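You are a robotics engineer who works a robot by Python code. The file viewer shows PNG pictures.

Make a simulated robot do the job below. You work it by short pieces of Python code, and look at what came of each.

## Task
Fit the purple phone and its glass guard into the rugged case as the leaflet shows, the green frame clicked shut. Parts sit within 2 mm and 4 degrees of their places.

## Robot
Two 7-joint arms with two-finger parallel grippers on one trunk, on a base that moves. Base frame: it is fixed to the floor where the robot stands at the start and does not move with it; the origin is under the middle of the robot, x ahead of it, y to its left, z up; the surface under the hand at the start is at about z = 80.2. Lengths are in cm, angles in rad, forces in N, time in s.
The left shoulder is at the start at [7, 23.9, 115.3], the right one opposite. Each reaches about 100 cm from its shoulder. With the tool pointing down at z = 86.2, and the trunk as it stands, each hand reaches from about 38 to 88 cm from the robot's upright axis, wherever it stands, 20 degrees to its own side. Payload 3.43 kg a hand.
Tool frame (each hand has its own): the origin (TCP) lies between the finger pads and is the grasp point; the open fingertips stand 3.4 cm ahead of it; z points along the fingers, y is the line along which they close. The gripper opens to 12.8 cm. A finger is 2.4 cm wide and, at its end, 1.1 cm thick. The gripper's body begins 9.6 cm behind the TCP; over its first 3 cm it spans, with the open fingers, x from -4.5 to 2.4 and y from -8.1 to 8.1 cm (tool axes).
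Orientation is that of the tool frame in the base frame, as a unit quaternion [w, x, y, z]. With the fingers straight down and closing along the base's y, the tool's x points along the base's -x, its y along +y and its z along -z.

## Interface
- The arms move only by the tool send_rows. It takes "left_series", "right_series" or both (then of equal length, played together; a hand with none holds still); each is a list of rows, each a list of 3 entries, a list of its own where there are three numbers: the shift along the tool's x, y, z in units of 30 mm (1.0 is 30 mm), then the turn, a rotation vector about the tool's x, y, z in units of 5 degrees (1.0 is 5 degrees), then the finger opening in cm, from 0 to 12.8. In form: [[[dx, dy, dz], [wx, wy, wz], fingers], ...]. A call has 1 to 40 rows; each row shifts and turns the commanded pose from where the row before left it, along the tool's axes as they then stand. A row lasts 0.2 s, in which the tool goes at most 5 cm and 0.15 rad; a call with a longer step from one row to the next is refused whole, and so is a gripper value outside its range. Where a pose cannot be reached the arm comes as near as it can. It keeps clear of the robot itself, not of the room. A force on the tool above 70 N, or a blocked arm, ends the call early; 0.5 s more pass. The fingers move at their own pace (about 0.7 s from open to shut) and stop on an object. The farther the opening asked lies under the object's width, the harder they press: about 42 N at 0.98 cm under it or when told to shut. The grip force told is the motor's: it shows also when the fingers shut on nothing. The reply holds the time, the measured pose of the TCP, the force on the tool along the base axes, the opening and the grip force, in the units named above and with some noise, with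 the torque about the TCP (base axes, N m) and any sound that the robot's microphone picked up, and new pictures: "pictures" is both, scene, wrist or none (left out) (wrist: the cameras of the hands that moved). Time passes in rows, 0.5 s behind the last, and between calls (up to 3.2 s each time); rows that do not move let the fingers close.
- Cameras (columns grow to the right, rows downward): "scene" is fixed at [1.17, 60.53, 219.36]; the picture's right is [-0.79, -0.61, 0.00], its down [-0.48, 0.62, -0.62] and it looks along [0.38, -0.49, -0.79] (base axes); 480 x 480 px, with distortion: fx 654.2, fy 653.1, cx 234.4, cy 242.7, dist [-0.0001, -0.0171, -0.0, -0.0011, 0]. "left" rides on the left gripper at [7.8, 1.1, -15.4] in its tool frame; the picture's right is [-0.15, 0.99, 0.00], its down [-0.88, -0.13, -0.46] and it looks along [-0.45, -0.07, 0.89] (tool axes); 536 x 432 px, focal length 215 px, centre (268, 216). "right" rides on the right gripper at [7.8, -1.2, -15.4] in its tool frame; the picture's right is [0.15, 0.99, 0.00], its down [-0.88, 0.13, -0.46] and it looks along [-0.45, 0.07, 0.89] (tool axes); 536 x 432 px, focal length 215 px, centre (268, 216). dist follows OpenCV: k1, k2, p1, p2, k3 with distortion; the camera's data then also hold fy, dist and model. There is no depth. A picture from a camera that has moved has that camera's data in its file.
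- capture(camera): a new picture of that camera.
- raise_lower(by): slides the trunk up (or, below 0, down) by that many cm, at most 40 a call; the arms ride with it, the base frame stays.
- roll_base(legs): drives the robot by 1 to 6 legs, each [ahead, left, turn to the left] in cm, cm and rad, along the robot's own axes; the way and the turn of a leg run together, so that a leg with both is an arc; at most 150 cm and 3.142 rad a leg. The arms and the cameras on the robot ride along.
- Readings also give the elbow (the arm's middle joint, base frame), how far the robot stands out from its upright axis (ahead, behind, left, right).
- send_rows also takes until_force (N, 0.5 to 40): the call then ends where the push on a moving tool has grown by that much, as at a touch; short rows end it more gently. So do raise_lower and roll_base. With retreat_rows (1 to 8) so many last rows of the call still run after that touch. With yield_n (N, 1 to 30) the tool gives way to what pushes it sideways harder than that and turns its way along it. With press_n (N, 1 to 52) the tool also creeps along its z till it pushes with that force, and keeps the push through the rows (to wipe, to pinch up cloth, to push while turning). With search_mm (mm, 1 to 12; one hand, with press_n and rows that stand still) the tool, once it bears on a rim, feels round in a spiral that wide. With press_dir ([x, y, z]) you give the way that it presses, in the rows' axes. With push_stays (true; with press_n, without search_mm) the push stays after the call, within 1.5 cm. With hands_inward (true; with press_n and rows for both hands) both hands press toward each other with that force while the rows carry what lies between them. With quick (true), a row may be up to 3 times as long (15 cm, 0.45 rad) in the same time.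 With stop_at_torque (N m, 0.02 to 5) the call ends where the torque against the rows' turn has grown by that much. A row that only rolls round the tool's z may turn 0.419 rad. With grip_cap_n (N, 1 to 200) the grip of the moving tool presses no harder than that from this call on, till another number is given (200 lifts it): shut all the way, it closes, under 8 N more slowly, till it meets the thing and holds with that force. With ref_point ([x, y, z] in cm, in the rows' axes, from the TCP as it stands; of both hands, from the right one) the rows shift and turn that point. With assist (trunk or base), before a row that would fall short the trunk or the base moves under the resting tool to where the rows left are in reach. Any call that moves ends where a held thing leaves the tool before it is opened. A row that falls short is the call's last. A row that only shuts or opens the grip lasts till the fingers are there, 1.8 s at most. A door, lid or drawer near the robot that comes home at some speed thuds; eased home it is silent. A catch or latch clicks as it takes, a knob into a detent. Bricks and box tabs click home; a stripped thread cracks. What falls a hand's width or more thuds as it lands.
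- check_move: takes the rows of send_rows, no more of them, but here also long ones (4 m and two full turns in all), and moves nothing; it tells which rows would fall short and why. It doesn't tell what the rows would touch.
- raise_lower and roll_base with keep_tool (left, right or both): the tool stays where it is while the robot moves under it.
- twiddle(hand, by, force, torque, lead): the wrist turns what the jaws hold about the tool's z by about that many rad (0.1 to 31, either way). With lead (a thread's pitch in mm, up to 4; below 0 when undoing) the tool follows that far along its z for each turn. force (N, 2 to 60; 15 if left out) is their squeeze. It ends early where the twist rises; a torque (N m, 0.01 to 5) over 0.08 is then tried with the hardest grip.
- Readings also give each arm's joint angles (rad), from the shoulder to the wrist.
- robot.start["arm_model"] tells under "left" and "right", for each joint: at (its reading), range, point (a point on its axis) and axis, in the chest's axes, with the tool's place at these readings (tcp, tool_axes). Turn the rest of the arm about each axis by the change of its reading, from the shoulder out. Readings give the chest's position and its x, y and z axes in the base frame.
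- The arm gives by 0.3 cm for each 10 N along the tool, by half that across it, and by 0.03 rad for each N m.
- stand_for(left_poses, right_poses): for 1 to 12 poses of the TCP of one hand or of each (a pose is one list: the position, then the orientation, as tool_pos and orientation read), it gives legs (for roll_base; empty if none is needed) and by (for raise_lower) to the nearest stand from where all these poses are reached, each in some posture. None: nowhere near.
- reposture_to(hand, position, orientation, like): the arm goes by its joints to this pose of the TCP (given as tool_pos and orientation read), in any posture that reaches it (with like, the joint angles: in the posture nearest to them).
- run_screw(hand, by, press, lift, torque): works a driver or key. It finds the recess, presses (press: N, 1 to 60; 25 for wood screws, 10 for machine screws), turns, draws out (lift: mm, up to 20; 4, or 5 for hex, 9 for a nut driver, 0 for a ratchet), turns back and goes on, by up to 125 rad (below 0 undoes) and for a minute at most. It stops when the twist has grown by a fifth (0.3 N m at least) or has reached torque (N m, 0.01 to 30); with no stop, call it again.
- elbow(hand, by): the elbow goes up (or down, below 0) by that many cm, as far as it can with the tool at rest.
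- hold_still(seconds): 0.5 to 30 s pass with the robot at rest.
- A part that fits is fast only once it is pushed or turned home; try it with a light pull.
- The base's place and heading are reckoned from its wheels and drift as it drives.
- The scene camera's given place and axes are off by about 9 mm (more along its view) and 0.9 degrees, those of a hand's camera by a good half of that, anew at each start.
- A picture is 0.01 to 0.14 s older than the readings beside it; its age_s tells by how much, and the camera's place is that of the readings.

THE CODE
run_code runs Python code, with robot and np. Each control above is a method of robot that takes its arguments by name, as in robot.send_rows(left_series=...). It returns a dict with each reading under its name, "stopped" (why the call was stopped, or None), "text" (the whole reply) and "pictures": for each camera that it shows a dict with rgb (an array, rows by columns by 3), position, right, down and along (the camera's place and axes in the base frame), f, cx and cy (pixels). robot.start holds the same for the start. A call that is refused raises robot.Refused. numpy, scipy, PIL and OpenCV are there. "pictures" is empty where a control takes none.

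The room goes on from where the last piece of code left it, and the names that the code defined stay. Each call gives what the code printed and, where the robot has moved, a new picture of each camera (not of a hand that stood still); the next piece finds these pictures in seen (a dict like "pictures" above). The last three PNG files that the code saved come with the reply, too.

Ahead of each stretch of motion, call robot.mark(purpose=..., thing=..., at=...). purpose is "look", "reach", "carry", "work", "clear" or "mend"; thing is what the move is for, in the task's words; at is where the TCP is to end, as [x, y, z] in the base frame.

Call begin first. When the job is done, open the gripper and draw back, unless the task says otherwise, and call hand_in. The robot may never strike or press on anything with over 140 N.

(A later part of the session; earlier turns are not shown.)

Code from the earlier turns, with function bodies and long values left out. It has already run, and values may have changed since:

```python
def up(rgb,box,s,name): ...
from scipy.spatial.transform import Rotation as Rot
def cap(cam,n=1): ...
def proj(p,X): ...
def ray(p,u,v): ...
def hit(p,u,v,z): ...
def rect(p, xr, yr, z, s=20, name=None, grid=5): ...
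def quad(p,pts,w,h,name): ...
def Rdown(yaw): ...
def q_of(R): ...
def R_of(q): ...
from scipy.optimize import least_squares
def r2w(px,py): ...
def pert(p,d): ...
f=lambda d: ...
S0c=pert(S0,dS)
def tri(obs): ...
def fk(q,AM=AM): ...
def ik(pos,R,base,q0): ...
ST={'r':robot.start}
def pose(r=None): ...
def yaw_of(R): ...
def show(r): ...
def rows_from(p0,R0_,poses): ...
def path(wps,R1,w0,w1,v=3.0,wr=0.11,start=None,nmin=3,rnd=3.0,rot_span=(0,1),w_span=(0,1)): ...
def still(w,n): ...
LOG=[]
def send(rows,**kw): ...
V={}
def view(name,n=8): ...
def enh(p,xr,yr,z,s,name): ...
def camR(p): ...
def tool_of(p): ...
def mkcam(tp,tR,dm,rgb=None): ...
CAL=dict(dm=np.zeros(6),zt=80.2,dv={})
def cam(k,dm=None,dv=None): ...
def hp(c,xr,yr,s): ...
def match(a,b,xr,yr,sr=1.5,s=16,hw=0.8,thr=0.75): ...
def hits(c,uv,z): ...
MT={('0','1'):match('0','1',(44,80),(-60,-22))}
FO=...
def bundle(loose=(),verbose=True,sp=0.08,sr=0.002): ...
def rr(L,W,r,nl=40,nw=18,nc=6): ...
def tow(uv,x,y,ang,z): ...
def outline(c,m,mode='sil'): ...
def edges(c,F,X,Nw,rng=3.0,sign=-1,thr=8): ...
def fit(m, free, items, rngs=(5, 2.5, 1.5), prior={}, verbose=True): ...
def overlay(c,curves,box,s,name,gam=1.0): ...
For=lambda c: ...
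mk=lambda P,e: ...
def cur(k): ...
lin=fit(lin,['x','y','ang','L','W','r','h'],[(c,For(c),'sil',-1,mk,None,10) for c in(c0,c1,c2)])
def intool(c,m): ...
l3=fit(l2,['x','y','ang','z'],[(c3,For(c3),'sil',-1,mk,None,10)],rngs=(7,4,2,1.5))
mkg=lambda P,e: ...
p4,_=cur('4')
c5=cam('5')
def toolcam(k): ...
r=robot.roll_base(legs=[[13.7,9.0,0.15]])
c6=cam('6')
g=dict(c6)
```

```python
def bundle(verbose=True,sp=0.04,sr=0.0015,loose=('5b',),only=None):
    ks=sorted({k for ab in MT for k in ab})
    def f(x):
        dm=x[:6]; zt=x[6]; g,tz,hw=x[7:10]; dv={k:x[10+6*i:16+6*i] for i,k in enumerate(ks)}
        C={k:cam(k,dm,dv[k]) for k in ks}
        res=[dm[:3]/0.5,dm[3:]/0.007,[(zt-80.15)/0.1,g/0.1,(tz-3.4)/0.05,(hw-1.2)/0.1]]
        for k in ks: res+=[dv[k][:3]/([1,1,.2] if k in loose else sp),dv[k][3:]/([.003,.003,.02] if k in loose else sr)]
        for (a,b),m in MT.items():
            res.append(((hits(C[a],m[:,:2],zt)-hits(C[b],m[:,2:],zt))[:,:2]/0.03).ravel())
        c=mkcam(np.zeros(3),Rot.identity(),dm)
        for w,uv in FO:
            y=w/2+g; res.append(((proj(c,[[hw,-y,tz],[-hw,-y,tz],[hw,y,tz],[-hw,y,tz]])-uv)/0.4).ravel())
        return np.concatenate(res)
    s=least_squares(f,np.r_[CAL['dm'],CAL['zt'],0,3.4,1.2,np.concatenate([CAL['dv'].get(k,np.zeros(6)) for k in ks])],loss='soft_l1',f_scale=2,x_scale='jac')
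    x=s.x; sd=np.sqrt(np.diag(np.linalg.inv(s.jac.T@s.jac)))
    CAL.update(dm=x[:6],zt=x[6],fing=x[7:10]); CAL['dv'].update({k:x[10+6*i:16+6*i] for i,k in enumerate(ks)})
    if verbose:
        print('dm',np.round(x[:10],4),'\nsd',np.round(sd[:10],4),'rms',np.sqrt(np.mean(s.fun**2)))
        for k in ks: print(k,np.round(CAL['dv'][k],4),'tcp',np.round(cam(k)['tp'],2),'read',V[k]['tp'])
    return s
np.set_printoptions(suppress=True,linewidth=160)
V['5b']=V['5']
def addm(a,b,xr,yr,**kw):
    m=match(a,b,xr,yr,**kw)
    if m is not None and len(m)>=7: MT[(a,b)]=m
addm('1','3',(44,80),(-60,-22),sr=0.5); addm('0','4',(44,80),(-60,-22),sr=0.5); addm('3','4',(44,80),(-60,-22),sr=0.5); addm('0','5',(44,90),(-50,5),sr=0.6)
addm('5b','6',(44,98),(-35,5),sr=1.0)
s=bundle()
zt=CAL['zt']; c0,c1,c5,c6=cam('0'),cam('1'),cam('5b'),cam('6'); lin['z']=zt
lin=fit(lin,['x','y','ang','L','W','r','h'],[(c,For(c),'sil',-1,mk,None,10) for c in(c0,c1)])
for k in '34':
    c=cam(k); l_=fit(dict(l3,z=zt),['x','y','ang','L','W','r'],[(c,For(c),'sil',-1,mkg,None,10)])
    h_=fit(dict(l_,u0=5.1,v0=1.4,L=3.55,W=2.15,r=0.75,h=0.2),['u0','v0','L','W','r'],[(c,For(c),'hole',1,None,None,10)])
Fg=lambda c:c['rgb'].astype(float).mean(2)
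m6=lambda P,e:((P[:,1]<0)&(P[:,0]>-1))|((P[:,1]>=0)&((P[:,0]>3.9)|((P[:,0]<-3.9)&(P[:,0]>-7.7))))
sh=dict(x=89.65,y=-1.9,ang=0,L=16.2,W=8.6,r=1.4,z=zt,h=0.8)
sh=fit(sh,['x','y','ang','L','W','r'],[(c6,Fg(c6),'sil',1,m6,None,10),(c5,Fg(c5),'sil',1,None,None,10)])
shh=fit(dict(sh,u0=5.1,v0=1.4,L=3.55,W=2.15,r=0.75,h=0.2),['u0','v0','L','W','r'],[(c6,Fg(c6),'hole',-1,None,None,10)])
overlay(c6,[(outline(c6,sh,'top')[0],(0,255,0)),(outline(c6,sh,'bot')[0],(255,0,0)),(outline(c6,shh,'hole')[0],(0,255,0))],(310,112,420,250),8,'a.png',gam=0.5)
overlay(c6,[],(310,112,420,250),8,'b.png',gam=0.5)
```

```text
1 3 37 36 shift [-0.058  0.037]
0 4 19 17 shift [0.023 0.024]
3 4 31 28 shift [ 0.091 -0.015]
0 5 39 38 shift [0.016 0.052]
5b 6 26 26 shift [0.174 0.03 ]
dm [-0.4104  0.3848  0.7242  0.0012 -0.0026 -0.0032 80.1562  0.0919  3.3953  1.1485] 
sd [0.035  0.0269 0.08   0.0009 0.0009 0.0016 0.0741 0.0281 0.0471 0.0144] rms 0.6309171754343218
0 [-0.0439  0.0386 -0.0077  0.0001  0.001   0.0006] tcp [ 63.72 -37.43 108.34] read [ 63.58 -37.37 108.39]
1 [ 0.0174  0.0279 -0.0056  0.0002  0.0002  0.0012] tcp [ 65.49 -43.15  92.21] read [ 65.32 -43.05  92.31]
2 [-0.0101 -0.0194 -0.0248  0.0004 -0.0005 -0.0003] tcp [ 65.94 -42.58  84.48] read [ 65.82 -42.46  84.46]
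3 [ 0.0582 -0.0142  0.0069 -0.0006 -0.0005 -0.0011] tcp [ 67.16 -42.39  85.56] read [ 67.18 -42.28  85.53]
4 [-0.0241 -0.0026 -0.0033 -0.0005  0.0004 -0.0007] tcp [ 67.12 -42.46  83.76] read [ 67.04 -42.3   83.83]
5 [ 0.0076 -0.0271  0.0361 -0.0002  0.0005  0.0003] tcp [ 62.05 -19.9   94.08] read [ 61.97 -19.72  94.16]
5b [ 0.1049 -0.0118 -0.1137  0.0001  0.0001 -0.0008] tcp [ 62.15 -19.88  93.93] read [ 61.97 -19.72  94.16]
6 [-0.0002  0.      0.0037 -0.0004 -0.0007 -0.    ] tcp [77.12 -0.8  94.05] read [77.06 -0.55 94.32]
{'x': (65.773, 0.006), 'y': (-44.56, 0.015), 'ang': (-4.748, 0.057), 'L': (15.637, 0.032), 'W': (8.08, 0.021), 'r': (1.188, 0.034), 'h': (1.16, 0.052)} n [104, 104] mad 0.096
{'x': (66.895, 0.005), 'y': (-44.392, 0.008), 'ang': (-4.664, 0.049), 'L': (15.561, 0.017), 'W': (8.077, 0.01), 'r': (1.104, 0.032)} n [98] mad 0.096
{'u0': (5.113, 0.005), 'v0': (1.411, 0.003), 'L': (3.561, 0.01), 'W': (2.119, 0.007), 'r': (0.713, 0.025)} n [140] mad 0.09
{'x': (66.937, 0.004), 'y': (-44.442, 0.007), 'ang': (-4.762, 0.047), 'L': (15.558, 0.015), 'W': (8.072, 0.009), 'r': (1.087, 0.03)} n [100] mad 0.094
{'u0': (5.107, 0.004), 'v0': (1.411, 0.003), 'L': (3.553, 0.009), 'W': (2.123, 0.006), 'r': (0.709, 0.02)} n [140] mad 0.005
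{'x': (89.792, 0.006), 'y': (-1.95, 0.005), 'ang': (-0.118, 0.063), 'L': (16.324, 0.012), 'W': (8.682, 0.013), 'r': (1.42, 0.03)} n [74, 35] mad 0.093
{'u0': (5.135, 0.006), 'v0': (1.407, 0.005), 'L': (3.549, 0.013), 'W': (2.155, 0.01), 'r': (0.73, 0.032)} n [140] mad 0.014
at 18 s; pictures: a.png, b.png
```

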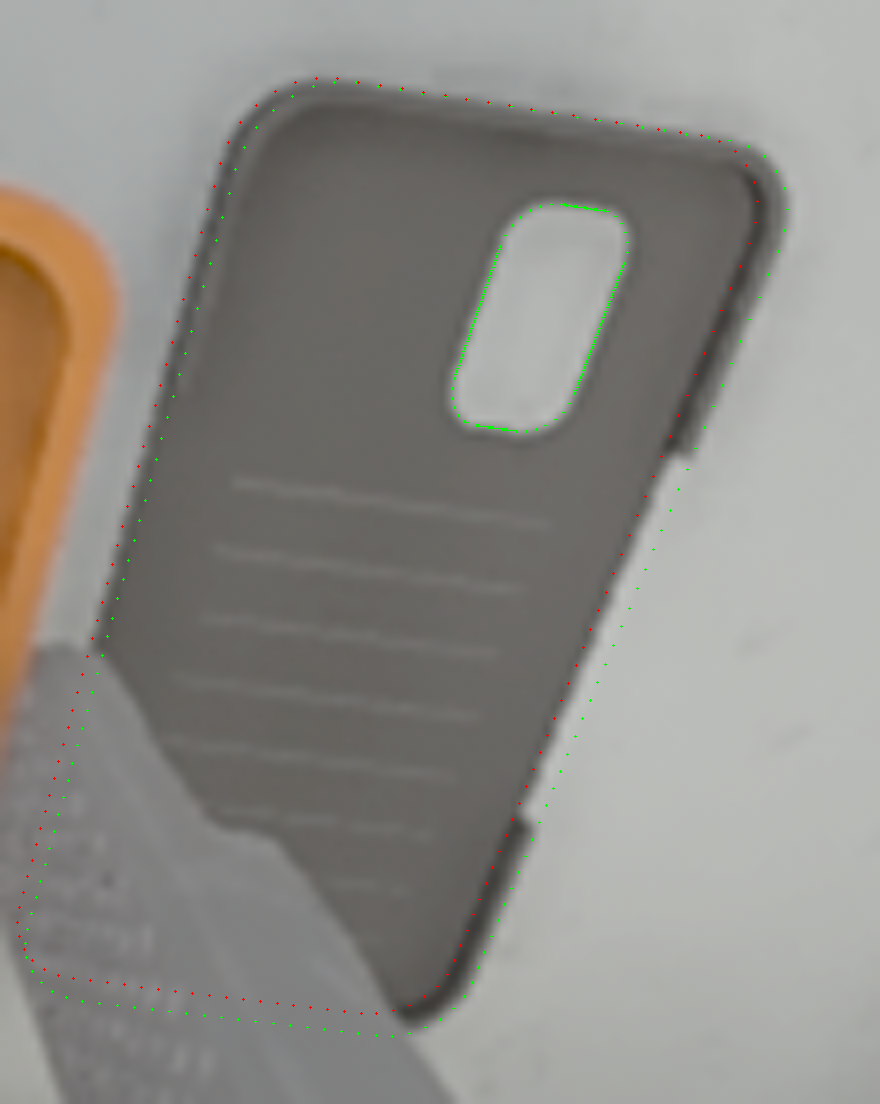

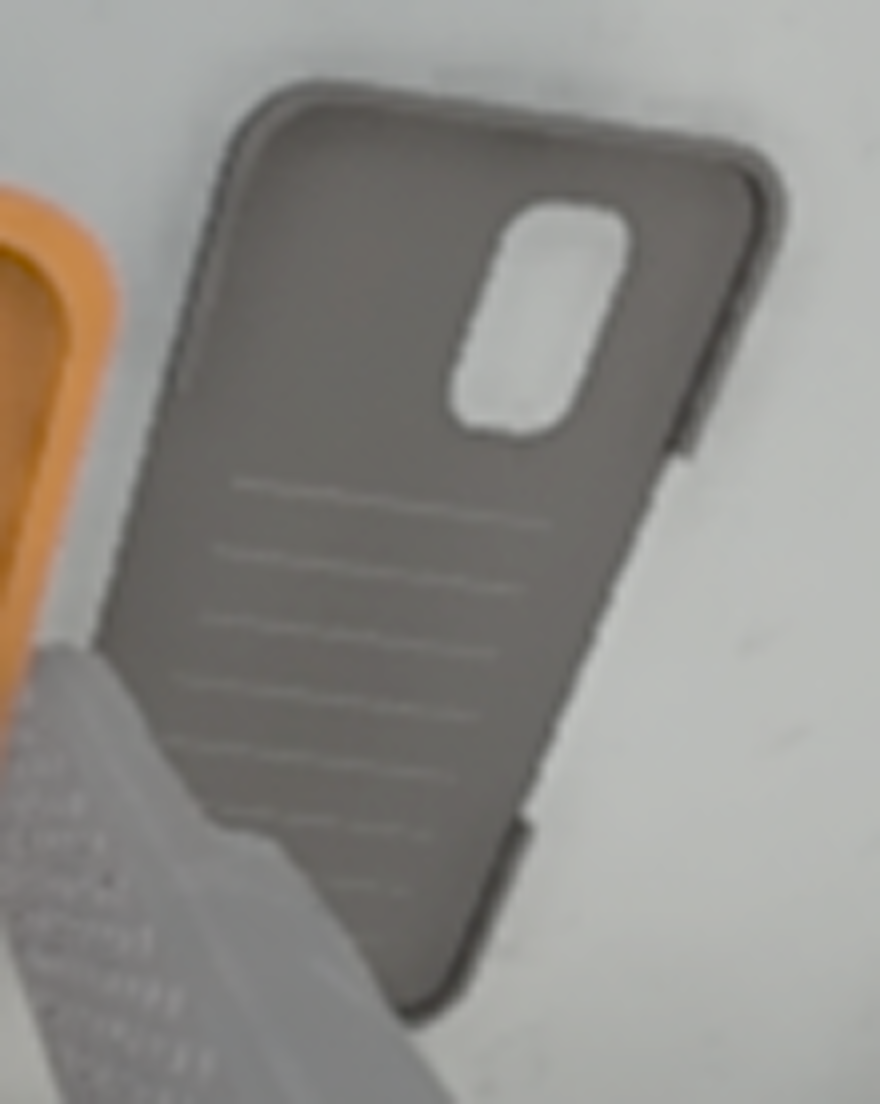

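```python
lin.update(L=15.58,W=8.075,r=1.1)
def held(k,m,F,mask,free=('x','y','ang','z','su'),sign=-1,mode='sil',thr=10,**kw):
    t=toolcam(k); return fit(m,list(free),[(t,F(t),mode,sign,mask,None,thr)],**kw)
for k in '456': lh=held(k,dict(lin,x=0,y=-2,ang=0,z=-3.6,su=0,sv=0),For,mkg)
def place_pose(h,tgt,zbot):
    a=tgt['ang']-h['ang']; R=Rdown(-90+a)
    return np.array([tgt['x'],tgt['y'],zbot])-Rot.from_euler('z',a,degrees=True).apply([h['x'],h['y'],h['z']]),R
tg,Rg=place_pose(lh,sh,zt+0.8+1.0); print(tg,yaw_of(Rg))
rows=path([tg+[0,0,2.5],tg],Rg,0,0,v=1.8,start=cur('6'))
print(len(rows),robot.check_move(right_series=rows)['text'])
robot.mark(purpose='carry',thing='orange liner of the rugged case',at=(tg-[0,0,1.6]).tolist())
send(rows+still(0,3)); view('7'); c7=cam('7'); print(c7['tp'],yaw_of(c7['tR']),c7['tR'].apply([0,0,1]))
addm('6','7',(60,102),(-14,19),sr=0.6)
overlay(c7,[(outline(c7,sh,'top')[0],(0,255,0)),(outline(c7,shh,'hole')[0],(0,255,0))],(190,105,350,295),6,'a.png',gam=0.6)
```

```text
{'x': (-0.027, 0.004), 'y': (-1.995, 0.006), 'ang': (-0.399, 0.048), 'z': (-3.616, 0.015), 'su': (0.004, 0.002)} n [100] mad 0.096
{'x': (-0.029, 0.005), 'y': (-1.983, 0.006), 'ang': (-0.422, 0.059), 'z': (-3.656, 0.015), 'su': (-0.003, 0.002)} n [100] mad 0.111
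{'x': (-0.024, 0.005), 'y': (-1.987, 0.005), 'ang': (-0.417, 0.049), 'z': (-3.661, 0.014), 'su': (-0.004, 0.002)} n [100] mad 0.093
[89.80499979  0.03709651 85.6176477 ] -89.7012157044026
14 every row is in reach
t 22.5 pos [89.73  0.23 85.78] yaw -89.84 z [ 0.0014 -0.0014 -1.    ] w 8.03 grip 19.3 F [-0.4, 0.1, -0.5] M [0.01, 0.0, 0.0] stop None
   q [1.477, 0.471, -1.536, 1.189, -1.651, 1.529, -0.705] elbow [64.93, -23.34, 111.24] chest [13.5, 9.72, 114.86]
   EXTRA {'left_mean force': [-0.09, -0.22, 0.08], 'right_mean force': [0.02, -0.04, -0.26], "right joints allow a turn about the tool's z of": [3.665, -2.269]}
[89.74830075 -0.05656828 85.62802648] -89.8677185052564 [ 0.00261386 -0.00190177 -0.99999478]
6 7 27 27 shift [-0.02  -0.044]
at 23 s; pictures: scene, right, a.png
```

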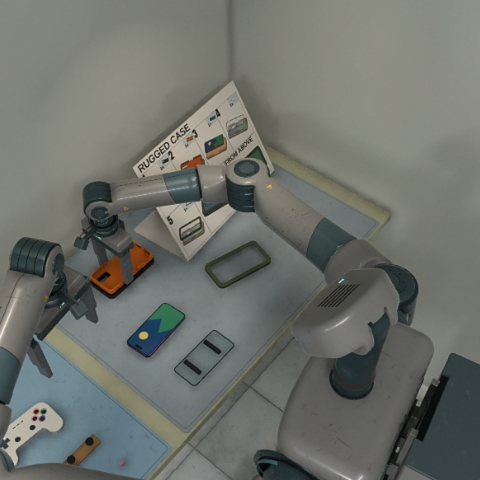

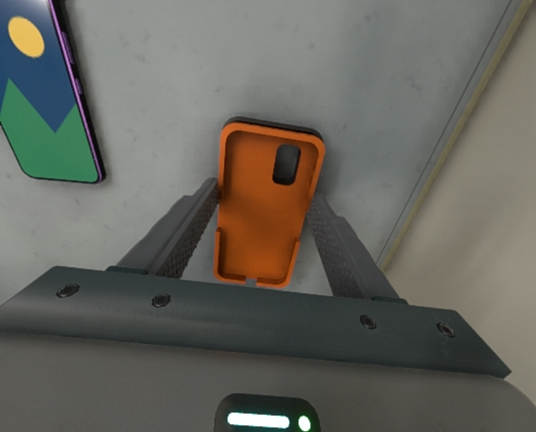

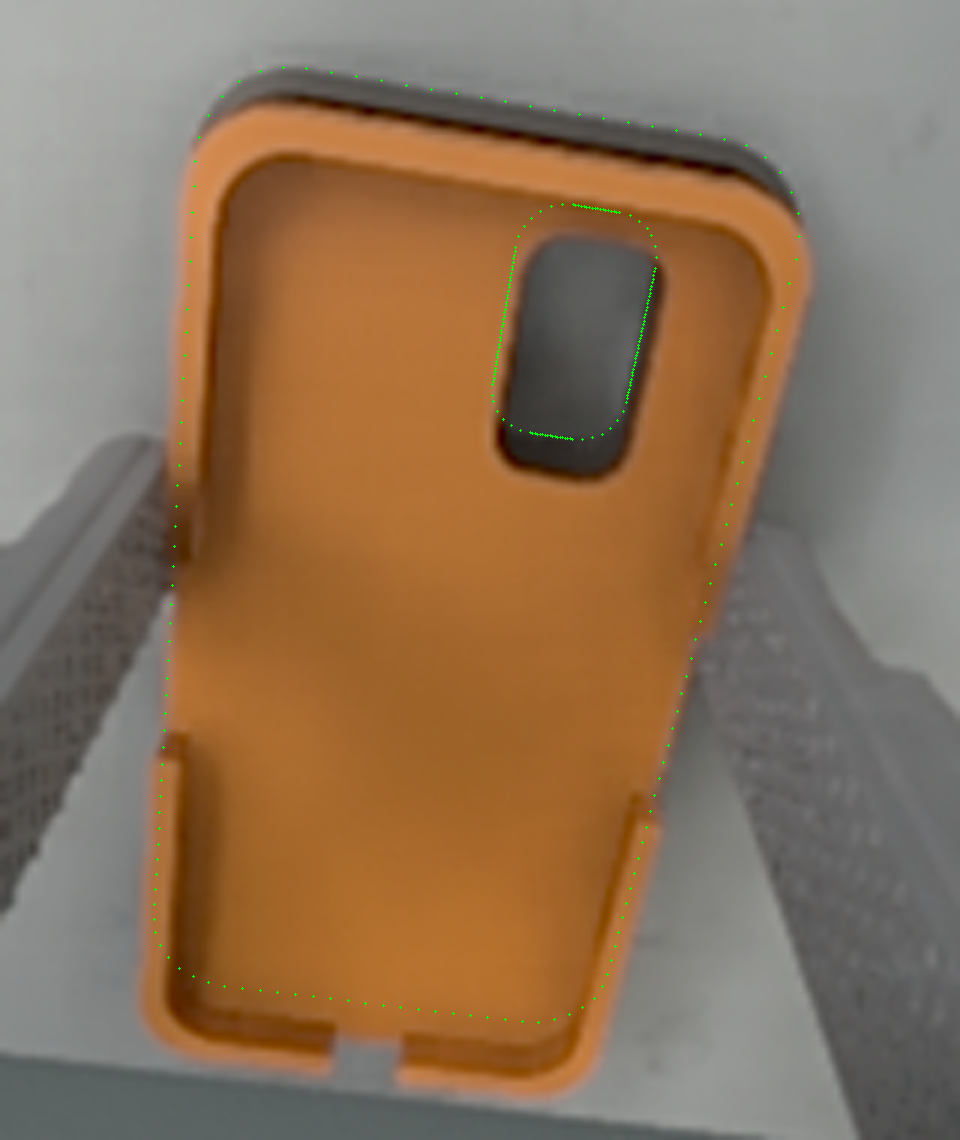

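```python
addm('5b','7',(60,102),(-14,5),sr=0.5); s=bundle(verbose=False); print(CAL['dm'],CAL['zt'],CAL['dv']['7'])
zt=CAL['zt']; c5,c6,c7=cam('5b'),cam('6'),cam('7'); sh['z']=zt
m7=lambda P,e:P[:,0]>7.5
sh=fit(sh,['x','y','ang','L','W','r'],[(c6,Fg(c6),'sil',1,m6,None,10),(c5,Fg(c5),'sil',1,None,None,10),(c7,Fg(c7),'sil',1,m7,None,10)],rngs=(2,1.5))
fit(sh,['x','y','ang'],[(c7,Fg(c7),'sil',1,m7,None,10)],rngs=(2,1.5))
lh=held('7',lh,For,mkg)
def register(k,refs,xr,yr,sr=0.5):
    ms=[(a,match(a,k,xr,yr,sr=sr)) for a in refs]; ms=[(a,m) for a,m in ms if m is not None]
    X=np.concatenate([hits(cam(a),m[:,:2],CAL['zt']) for a,m in ms]); uv=np.concatenate([m[:,2:] for a,m in ms])
    f=lambda d: np.r_[((hits(cam(k,None,d),uv,CAL['zt'])-X)[:,:2]/0.03).ravel(),d[:3]/0.05,d[3:]/0.0015]
    s=least_squares(f,np.zeros(6),loss='soft_l1',f_scale=2,x_scale='jac'); CAL['dv'][k]=s.x; c=cam(k)
    print('reg',np.round(s.x,4),'tcp',np.round(c['tp'],3),'yaw %.2f'%yaw_of(c['tR']),np.round(c['tR'].apply([0,0,1]),4)); return c
def where(k,h):
    c=cam(k); R=c['tR']*Rdown(-90).inv(); X=c['tp']+R.apply([h['x'],h['y'],h['z']]); return np.r_[X,yaw_of(c['tR'])+90+h['ang']]
print(where('7',lh))
tg,Rg=place_pose(lh,sh,zt+0.8+0.2)
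send(path([tg],Rg,0,0,v=0.35,start=cur('7'))+still(0,1),until_force=3); view('8'); c8=register('8',['6','7'],(70,102),(-14,19))
print(where('8',lh),[sh[k] for k in('x','y','ang')])
```

```text
5b 7 16 16 shift [ 0.004 -0.074]
[-0.40563874  0.39349453  0.73327676  0.00145024 -0.00299946 -0.00281172] 80.15438820652761 [-0.00214406  0.01992617 -0.00686895 -0.00061612 -0.00002314 -0.00066637]
{'x': (89.78, 0.006), 'y': (-1.985, 0.005), 'ang': (-0.13, 0.06), 'L': (16.327, 0.01), 'W': (8.679, 0.013), 'r': (1.382, 0.028)} n [74, 36, 26] mad 0.092
{'x': (89.777, 0.026), 'y': (-1.984, 0.006), 'ang': (-0.088, 0.186)} n [26] mad 0.099
{'x': (-0.022, 0.005), 'y': (-1.924, 0.006), 'ang': (-0.463, 0.059), 'z': (-3.617, 0.017), 'su': (-0.005, 0.002)} n [100] mad 0.185
[89.73652821 -1.96929035 82.00937569 -0.36853232]
t 23.7 pos [89.85  0.12 84.97] yaw -89.43 z [ 0.     -0.0028 -1.    ] w 8.03 grip 19.6 F [0.8, 0.3, 0.6] M [0.04, 0.0, -0.03] stop None
   q [1.468, 0.468, -1.539, 1.178, -1.656, 1.52, -0.721] elbow [65.11, -23.28, 110.96] chest [13.51, 9.72, 114.86]
   EXTRA {"right joints allow a turn about the tool's z of": [3.665, -2.269]}
6 8 26 25 shift [-0.017 -0.024]
7 8 44 43 shift [-0.038 -0.035]
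reg [ 0.037   0.0289 -0.0593  0.0003  0.      0.0019] tcp [89.855 -0.129 84.872] yaw -89.40 [ 0.0014 -0.0035 -1.    ]
[89.85792731 -2.06548705 81.26233618  0.13716471] [89.77999634256341, -1.9848264361563488, -0.12999627306199607]
at 24 s; pictures: scene, right
```

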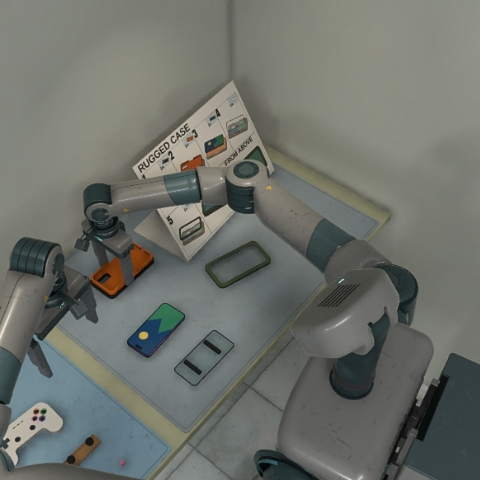

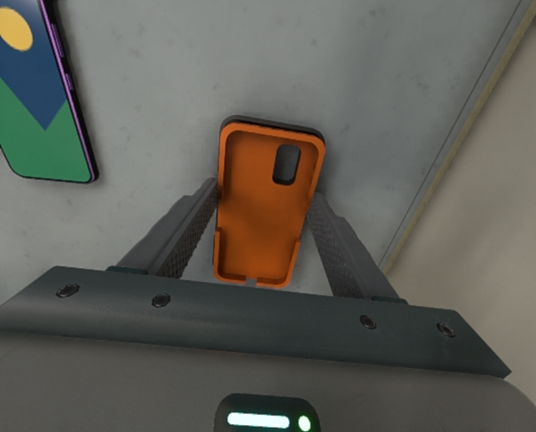

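```python
lh=held('6',lh,For,mkg)
def nudge(k,d,dyaw=0,w=0,n=3,hold=2,**kw):
    p,R=cur(k); R1=Rot.from_euler('z',dyaw,degrees=True)*R
    poses=[(p+np.array(d)*t,R*Rot.from_rotvec((R.inv()*R1).as_rotvec()*t),w) for t in np.arange(1,n+1)/n]
    return send(rows_from(p,R,poses)+still(w,hold),**kw)
e=where('8',lh); print(e)
nudge('8',[sh['x']-e[0],sh['y']-e[1],-0.15],(sh['ang']-e[3])*0.8,n=2,hold=3,until_force=3)
view('9'); c9=register('9',['6','7'],(70,102),(-14,19)); print(where('9',lh),[sh[k] for k in('x','y','ang')])
```

```text
{'x': (-0.023, 0.005), 'y': (-1.99, 0.006), 'ang': (-0.439, 0.049), 'z': (-3.668, 0.014), 'su': (-0.004, 0.002)} n [100] mad 0.095
[89.85772775 -2.13255558 81.21097122  0.16111781]
t 25.3 pos [89.81  0.39 84.75] yaw -89.43 z [ 0.     -0.0028 -1.    ] w 8.03 grip 19.9 F [0.5, 0.1, -0.2] M [0.02, 0.01, -0.01] stop None
   q [1.464, 0.463, -1.539, 1.175, -1.656, 1.517, -0.719] elbow [65.1, -23.35, 110.57] chest [13.5, 9.72, 114.86]
   EXTRA {'left_mean force': [-0.13, 0.07, -0.01], 'right_mean force': [0.49, 0.03, -0.71], "right joints allow a turn about the tool's z of": [3.665, -2.269]}
6 9 27 25 shift [0.113 0.142]
7 9 42 42 shift [0.098 0.123]
reg [-0.1109 -0.1366 -0.0927 -0.0001  0.0003 -0.0005] tcp [89.855  0.117 84.684] yaw -89.38 [ 0.0008 -0.0021 -1.    ]
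[89.85584152 -1.88104156 81.01978545  0.18079974] [89.77999634256341, -1.9848264361563488, -0.12999627306199607]
at 25 s; pictures: scene
```

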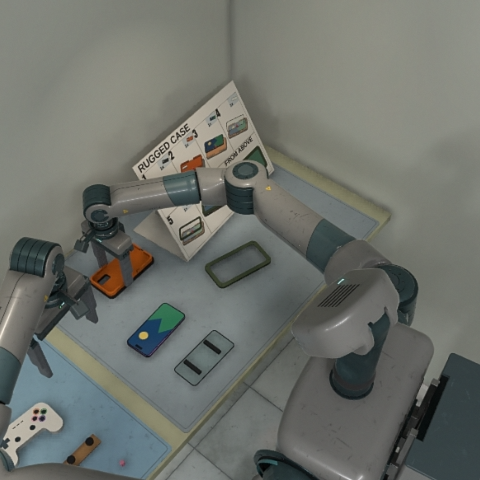

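```python
def register(k,refs,xr,yr,sr=0.5):
    ms=[(a,match(a,k,xr,yr,sr=sr)) for a in refs]; ms=[(a,m) for a,m in ms if m is not None]
    X=np.concatenate([hits(cam(a),m[:,:2],CAL['zt']) for a,m in ms]); uv=np.concatenate([m[:,2:] for a,m in ms])
    f=lambda d: np.r_[((hits(cam(k,None,d),uv,CAL['zt'])-X)[:,:2]/0.03).ravel(),d[:3]/0.1,d[3:]/0.0015]
    s=least_squares(f,np.zeros(6),loss='soft_l1',f_scale=2,x_scale='jac'); CAL['dv'][k]=s.x; c=cam(k)
    print('reg',np.round(s.x,4),'tcp',np.round(c['tp'],3),'yaw %.2f'%yaw_of(c['tR']),np.round(c['tR'].apply([0,0,1]),4)); return c
p,R=cur('9')
poses=[(p+[-0.03,-0.11,-0.03],R,0)]+[(p+[-0.03,-0.11,-z],R,0) for z in np.arange(0.1,0.95,0.1)]
send(rows_from(p,R,poses),until_force=4)
view('10'); c10=register('10',['6','7'],(70,102),(-14,19)); lh2=held('10',lh,For,mkg); print(where('10',lh2),[sh[k] for k in('x','y','ang')])
overlay(c10,[(outline(c10,sh,'top')[0],(0,255,0)),(outline(c10,shh,'hole')[0],(0,255,0))],(190,105,350,295),6,'a.png',gam=0.6)
```

```text
t 27.5 pos [89.68  0.3  84.02] yaw -89.68 z [ 0.0014  0.0014 -1.    ] w 8.03 grip 20.2 F [0.4, 0.7, 2.9] M [-0.08, -0.1, 0.15] stop None
   q [1.456, 0.466, -1.541, 1.176, -1.66, 1.506, -0.717] elbow [64.75, -23.27, 110.68] chest [13.49, 9.73, 114.87]
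   EXTRA {"right joints allow a turn about the tool's z of": [3.665, -2.269]}
6 10 26 25 shift [-0.021 -0.014]
7 10 41 41 shift [-0.047 -0.03 ]
reg [ 0.0391  0.018  -0.1116 -0.0001  0.0007  0.0009] tcp [89.745  0.05  83.968] yaw -89.51 [-0.0003  0.0001 -1.    ]
{'x': (-0.033, 0.007), 'y': (-1.973, 0.006), 'ang': (-0.46, 0.073), 'z': (-3.509, 0.015), 'su': (0.012, 0.002)} n [100] mad 0.104
[89.72747762 -1.9236759  80.45804073  0.03507285] [89.77999634256341, -1.9848264361563488, -0.12999627306199607]
at 28 s; pictures: scene, right, a.png
```

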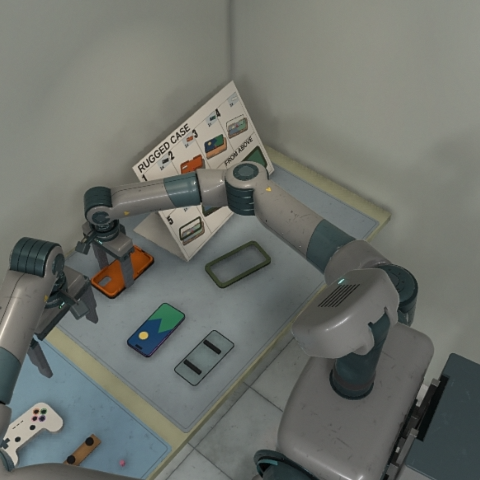

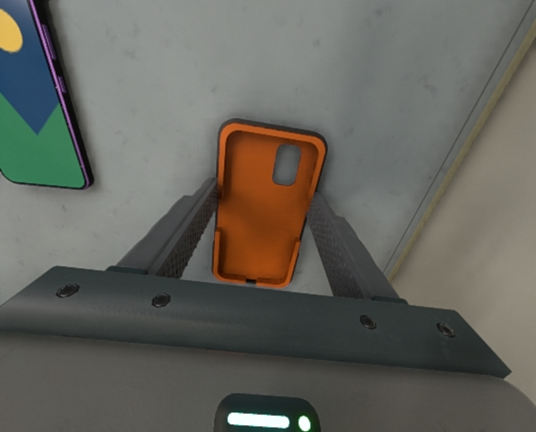

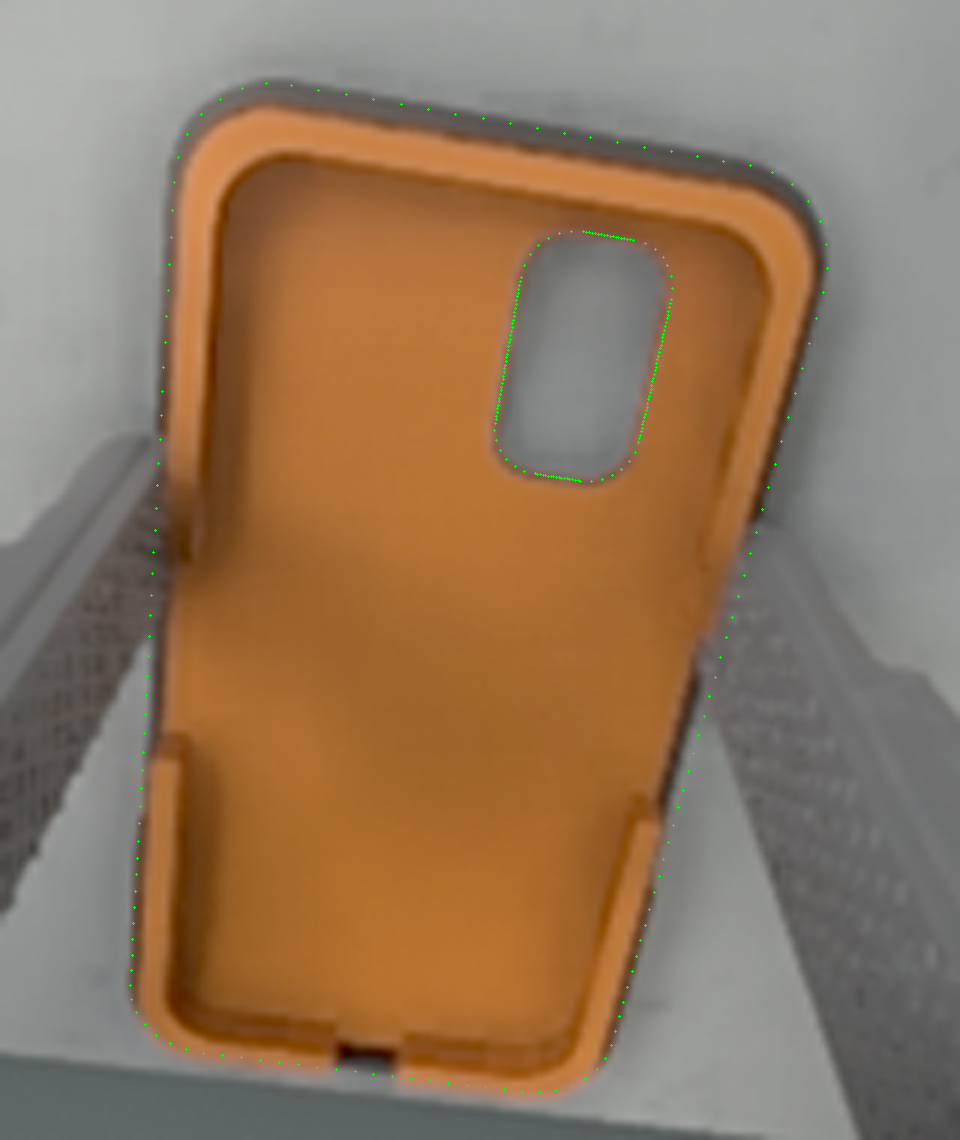

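```python
robot.mark(purpose='work',thing='orange liner of the rugged case',at=[89.75,0.05,83.9])
nudge('10',[0,0,-0.35],0,n=4,hold=1,until_force=12)
view('11'); c11=register('11',['6','7'],(70,102),(-14,19)); lh3=held('11',lh,For,mkg); print(where('11',lh))
for k in('9','10','11'):
    t=toolcam(k); Fr=t['rgb'][...,0].astype(float)
    fit(dict(lh,L=14.75,W=7.22,r=0.8,h=1.16),['x','y','ang','z','su'],[(t,Fr,'top',1,mkg,None,3)],rngs=(2,1.5))
```

```text
t 28.7 pos [89.69  0.29 84.02] yaw -89.68 z [ 0.0014  0.0014 -1.    ] w 8.03 grip 20.1 F [-2.3, -1.9, 9.1] M [-0.02, 0.02, 0.02] stop None
   q [1.454, 0.463, -1.539, 1.168, -1.66, 1.504, -0.723] elbow [64.6, -23.03, 110.3] chest [13.28, 9.66, 114.84]
   EXTRA {"right joints allow a turn about the tool's z of": [3.665, -2.269]}
6 11 26 26 shift [-0.029 -0.016]
7 11 42 40 shift [-0.054 -0.029]
reg [ 0.0402  0.0161 -0.1082 -0.0003  0.0004  0.0004] tcp [89.746  0.048 83.961] yaw -89.57 [ 0.0002  0.0013 -1.    ]
{'x': (-0.033, 0.007), 'y': (-1.977, 0.006), 'ang': (-0.426, 0.08), 'z': (-3.51, 0.016), 'su': (0.01, 0.002)} n [100] mad 0.161
[89.73815587 -1.93742471 80.28975012 -0.00973323]
{'x': (-0.029, 0.005), 'y': (-1.923, 0.007), 'ang': (-0.416, 0.058), 'z': (-3.561, 0.022), 'su': (0.004, 0.003)} n [96] mad 0.148
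{'x': (-0.027, 0.005), 'y': (-1.925, 0.007), 'ang': (-0.391, 0.058), 'z': (-3.565, 0.021), 'su': (0.004, 0.003)} n [96] mad 0.176
{'x': (-0.028, 0.005), 'y': (-1.922, 0.007), 'ang': (-0.395, 0.058), 'z': (-3.56, 0.021), 'su': (0.002, 0.003)} n [94] mad 0.16
at 29 s; pictures: scene
```

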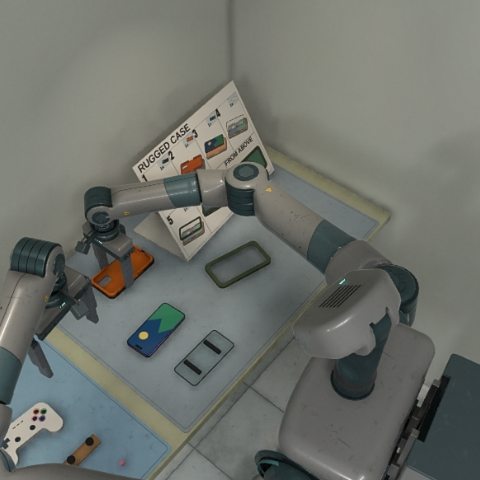

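```python
c6,c7=cam('6'),cam('7')
overlay(c6,[],(170,15,265,175),7,'a.png',gam=0.7); overlay(c6,[],(30,5,140,175),7,'b.png',gam=0.7); overlay(c11,[],(0,0,130,200),6,'c.png',gam=0.7)
def blob(c,box,fn):
    x0,y0,x1,y1=box; im=c['rgb'][y0:y1,x0:x1].astype(float); w=np.clip(fn(im),0,1); yy,xx=np.mgrid[y0:y1,x0:x1]; return (w*xx).sum()/w.sum(),(w*yy).sum()/w.sum()
sun=lambda im:(im[...,0]-im[...,2]+10)/80
a=blob(c6,(210,55,245,92),sun); b=blob(c7,(2,10,52,64),sun); print(a,b,tri([(c6,*a),(c7,*b)]))
```

```text
(np.float64(226.20074437289534), np.float64(72.78023276422283)) (np.float64(25.758605851979347), np.float64(36.46705188099336)) (array([71.67024506,  8.99624108, 81.23064814]), [array([ 0. , -0.1]), array([0.1, 0.2])])
at 29 s; pictures: a.png, b.png, c.png
```

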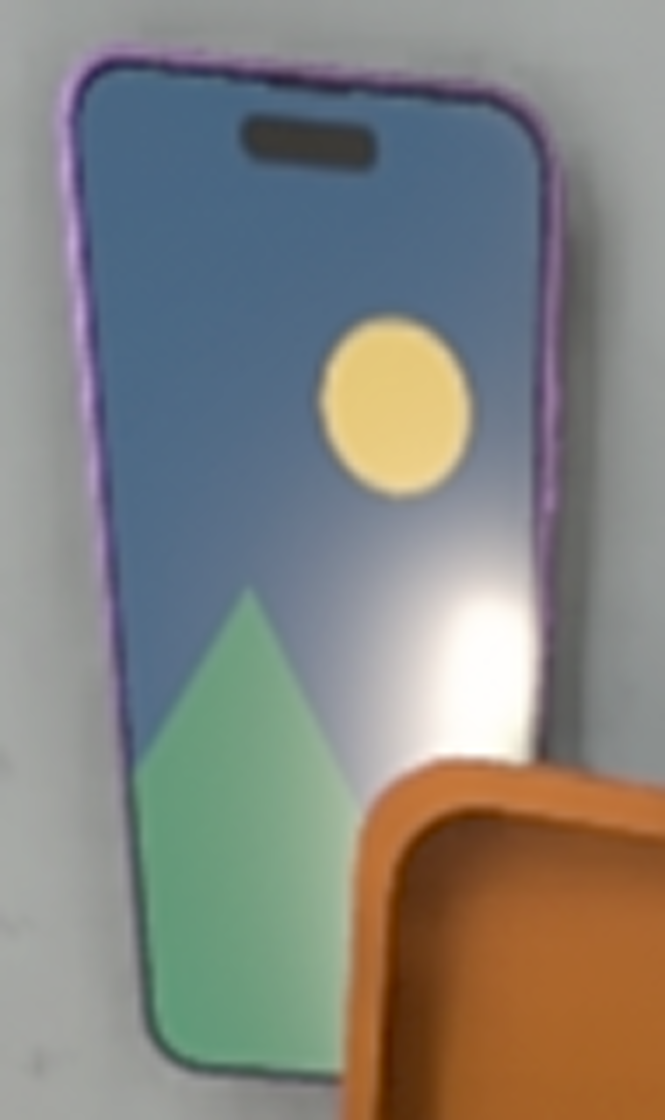

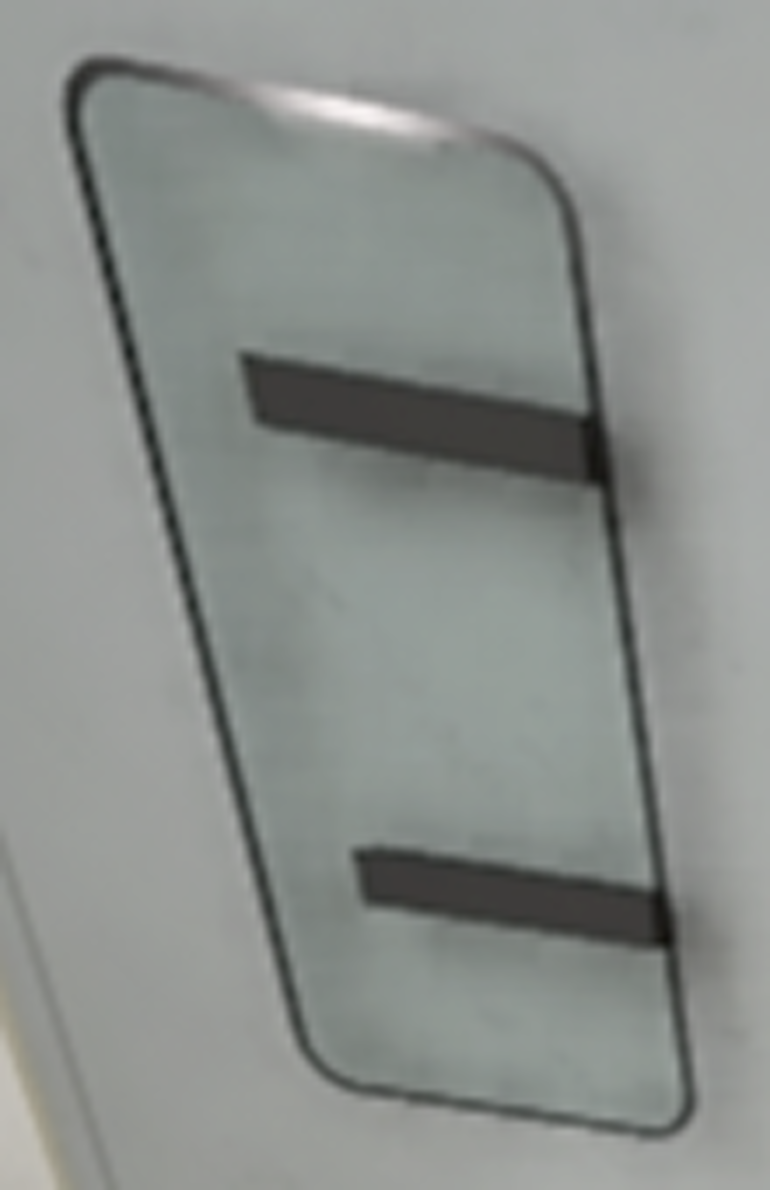

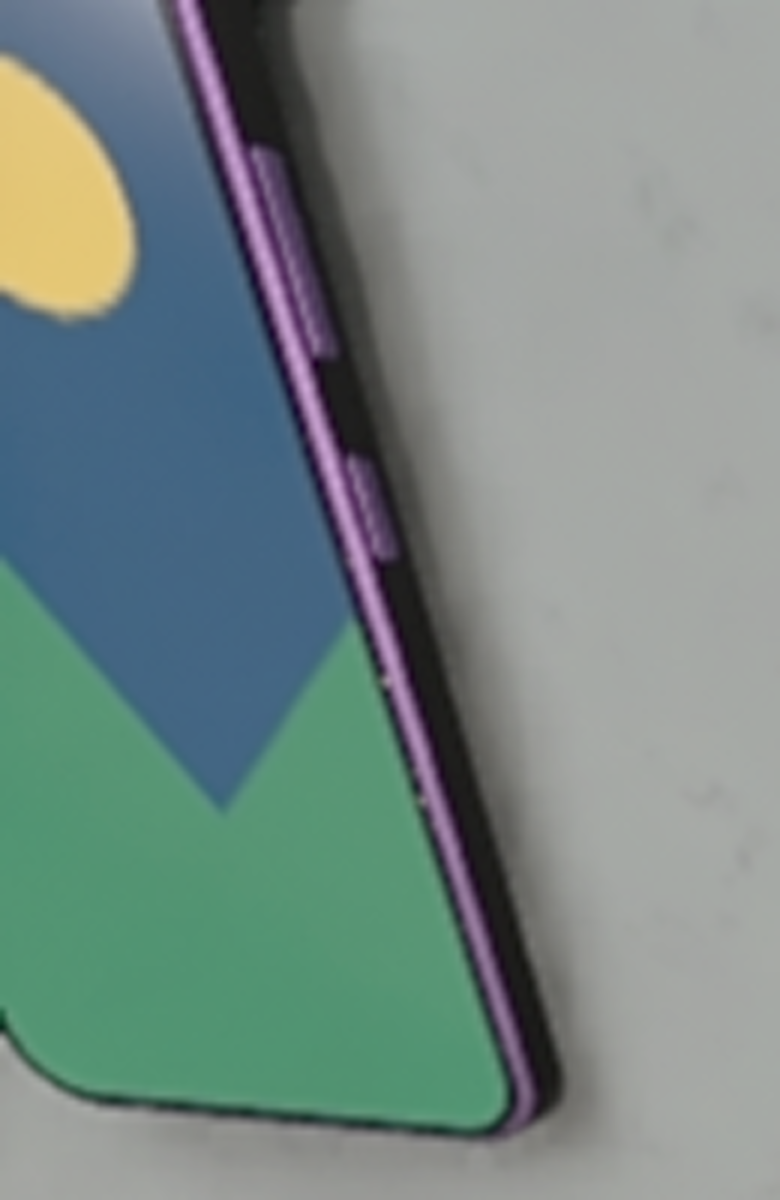

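```python
print([np.round(hit(c11,u/6,v/6,80.7),2) for u,v in[(265,148),(322,358),(358,456),(388,560)]])
# screen edge: blue/green against the black bezel
Fs=lambda c:np.maximum(c['rgb'][...,1],c['rgb'][...,2]).astype(float)*0.5+c['rgb'][...,1]*0.5-c['rgb'][...,0]*0.7
ph=dict(x=70.4,y=5.6,ang=3,L=14.2,W=6.7,r=0.9,z=81.1,h=0,su=0.02,sv=0.01)
mp6=lambda P,e:~((e[:,0]>214)&(e[:,1]>85))
ph=fit(ph,['x','y','ang','L','W','r','z','su','sv'],[(c6,Fs(c6),'top',-1,mp6,None,8),(c7,Fs(c7),'top',-1,None,None,8),(c11,Fs(c11),'top',-1,None,None,8)])
tgp=np.array([ph['x'],ph['y'],86.0])
p,R=cur('11')
robot.mark(purpose='clear',thing='orange liner of the rugged case',at=(p+[0,0,3]).tolist())
send(rows_from(p-[0,0,.45],R,[(p-[0,0,.2],R,0),(p,R,0),(p+[0,0,.05],R,9.0),(p+[0,0,.1],R,11)]))
robot.mark(purpose='reach',thing='purple phone',at=[ph['x'],ph['y'],83.9])
rows=path([p+[0,0,5.0],tgp+[0,0,3.0],tgp],Rdown(-90+ph['ang']),11,10.5,v=2.2,start=(p+[0,0,.1],R),rnd=3.5,rot_span=(.2,.8),w_span=(.5,.6))
print(len(rows),robot.check_move(right_series=rows)['text'])
view('12'); c12=register('12',['6','7'],(70,102),(-14,19))
send(rows+still(10.5,2)); view('13'); c13=register('13',['6','7'],(48,102),(-14,19))
```

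```text
[array([73.95,  9.74, 80.7 ]), array([74.01,  7.88, 80.7 ]), array([74.16,  6.95, 80.7 ]), array([74.22,  5.88, 80.7 ])]
{'x': (70.665, 0.008), 'y': (5.503, 0.008), 'ang': (2.902, 0.111), 'L': (14.192, 0.013), 'W': (6.523, 0.017), 'r': (0.814, 0.02), 'z': (81.122, 0.011), 'su': (0.03, 0.003), 'sv': (-0.014, 0.004)} n [95, 78, 64] mad 0.087
t 30.0 pos [89.64  0.07 83.93] yaw -89.51 z [-0.0028  0.0028 -1.    ] w 11.0 grip 0.1 F [-1.0, -1.3, -0.1] M [-0.04, 0.04, 0.05] stop None
   q [1.454, 0.466, -1.539, 1.173, -1.658, 1.508, -0.721] elbow [64.82, -23.15, 109.9] chest [13.28, 9.83, 114.88]
   EXTRA {"right joints allow a turn about the tool's z of": [3.665, -2.269]}
18 every row is in reach
6 12 26 26 shift [ 0.066 -0.051]
7 12 34 34 shift [ 0.052 -0.055]
reg [-0.0568  0.0484 -0.0967 -0.0002 -0.0004  0.0009] tcp [89.755 -0.047 83.9  ] yaw -89.59 [-0.0033  0.0009 -1.    ]
t 34.3 pos [70.53  5.68 85.88] yaw -87.08 z [ 0.0029 -0.0028 -1.    ] w 10.66 grip 0.1 F [0.1, -0.3, 0.2] M [-0.03, -0.03, -0.01] stop None
   q [1.456, 0.571, -1.555, 1.894, -1.684, 1.555, -0.147] elbow [63.39, -27.73, 110.73] chest [13.47, 9.81, 114.85]
   EXTRA {'left_mean force': [0.02, 0.04, 0.26], 'right_mean force': [0.13, 0.27, 0.0], "right joints allow a turn about the tool's z of": [3.142, -2.793]}
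6 13 42 42 shift [-0.109  0.011]
7 13 24 24 shift [-0.115  0.008]
reg [ 0.0831 -0.0258  0.0056 -0.0011 -0.0013  0.0024] tcp [70.712  5.484 85.804] yaw -87.17 [ 0.0022 -0.0007 -1.    ]
at 34 s; pictures: scene, right
```

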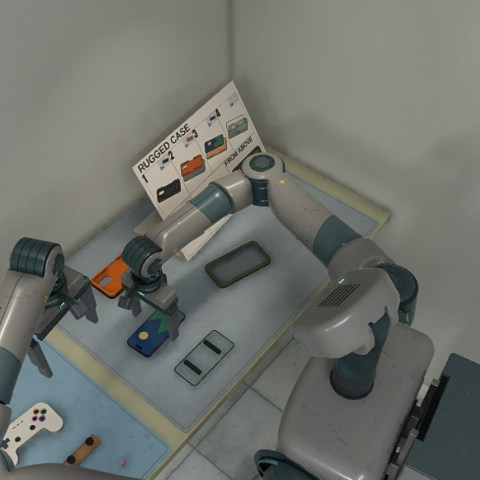

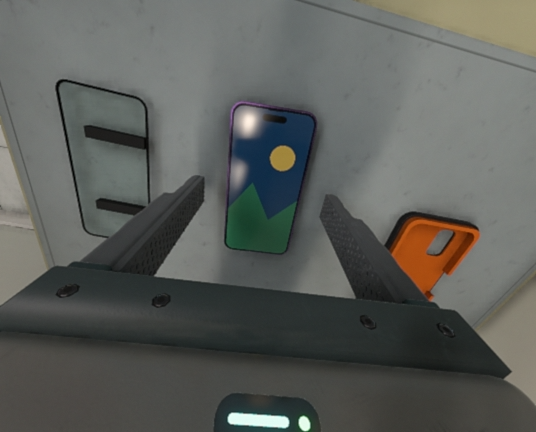

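```python
mp13=lambda P,e:~((P[:,1]<0)&(P[:,0]>0.5))
ph=fit(ph,['x','y','ang','L','W','r','z','su','sv'],[(c6,Fs(c6),'top',-1,mp6,None,8),(c7,Fs(c7),'top',-1,None,None,8),(c11,Fs(c11),'top',-1,None,None,8),(c13,Fs(c13),'top',-1,mp13,None,8)],rngs=(2.5,1.5))
ph13=fit(ph,['x','y','ang'],[(c13,Fs(c13),'top',-1,mp13,None,8)],rngs=(2.5,1.5))
overlay(c13,[(outline(c13,ph,'top')[0],(255,0,0))],(205,90,335,265),6,'a.png',gam=0.7)
tg=np.array([ph13['x'],ph13['y'],83.95]); Rg=Rot.from_euler('z',ph13['ang'],degrees=True)*Rot.from_euler('x',0.025)*Rdown(-90)
tg=tg-Rg.apply([0,0,3.1])*[1,1,0]; print(tg,Rg.apply([0,0,1]))
robot.mark(purpose='reach',thing='purple phone',at=tg.tolist())
r=send(path([tg],Rg,10.5,9.4,v=0.55,start=cur('13')),until_force=4)
if not r['stopped']: send(still(0,3),grip_cap_n=20)
view('14'); c14=register('14',['6','13'],(48,102),(-14,19))
hp_=held('14',dict(ph,x=0,y=0,ang=0,z=-2.85,su=0,sv=0),Fs,None,free=('x','y','ang','z','su','sv'),mode='top',thr=8)
```

```text
{'x': (70.666, 0.004), 'y': (5.519, 0.004), 'ang': (3.121, 0.049), 'L': (14.182, 0.009), 'W': (6.588, 0.009), 'r': (0.824, 0.016), 'z': (81.122, 0.007), 'su': (0.025, 0.001), 'sv': (-0.002, 0.002)} n [95, 78, 64, 107] mad 0.098
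{'x': (70.662, 0.004), 'y': (5.534, 0.006), 'ang': (3.116, 0.063)} n [107] mad 0.097
[70.66661118  5.45672206 83.95      ] [-0.00135861  0.02496045 -0.99968752]
t 35.9 pos [70.53  5.52 84.12] yaw -87.25 z [-0.0048  0.0211 -0.9998] w 9.51 grip 0.1 F [-0.4, -0.3, 0.1] M [0.02, -0.02, -0.01] stop None
   q [1.422, 0.581, -1.56, 1.888, -1.709, 1.52, -0.162] elbow [62.91, -28.08, 109.48] chest [13.46, 9.81, 114.86]
   EXTRA {"right joints allow a turn about the tool's z of": [3.142, -2.793]}
t 37.9 pos [70.52  5.52 84.11] yaw -87.41 z [-0.0062  0.0253 -0.9997] w 7.18 grip 20.8 F [1.0, 0.5, -0.7] M [0.04, -0.02, 0.0] stop None
   q [1.421, 0.585, -1.559, 1.89, -1.707, 1.517, -0.164] elbow [63.06, -28.13, 109.26] chest [13.48, 9.8, 114.85]
   EXTRA {'left_mean force': [0.14, 0.08, -0.24], 'right_mean force': [0.32, -0.15, 0.17], "right joints allow a turn about the tool's z of": [3.142, -2.793]}
6 14 36 36 shift [0.218 0.062]
13 14 57 56 shift [0.187 0.077]
reg [-0.0924 -0.0889 -0.1321 -0.0019  0.0023  0.0004] tcp [70.684  5.389 83.958] yaw -87.19 [-0.0057  0.0266 -0.9996]
{'x': (-0.009, 0.005), 'y': (0.069, 0.005), 'ang': (0.239, 0.052), 'z': (-2.794, 0.015), 'su': (0.006, 0.002), 'sv': (0.006, 0.006)} n [137] mad 0.095
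at 38 s; pictures: scene, right, a.png
```

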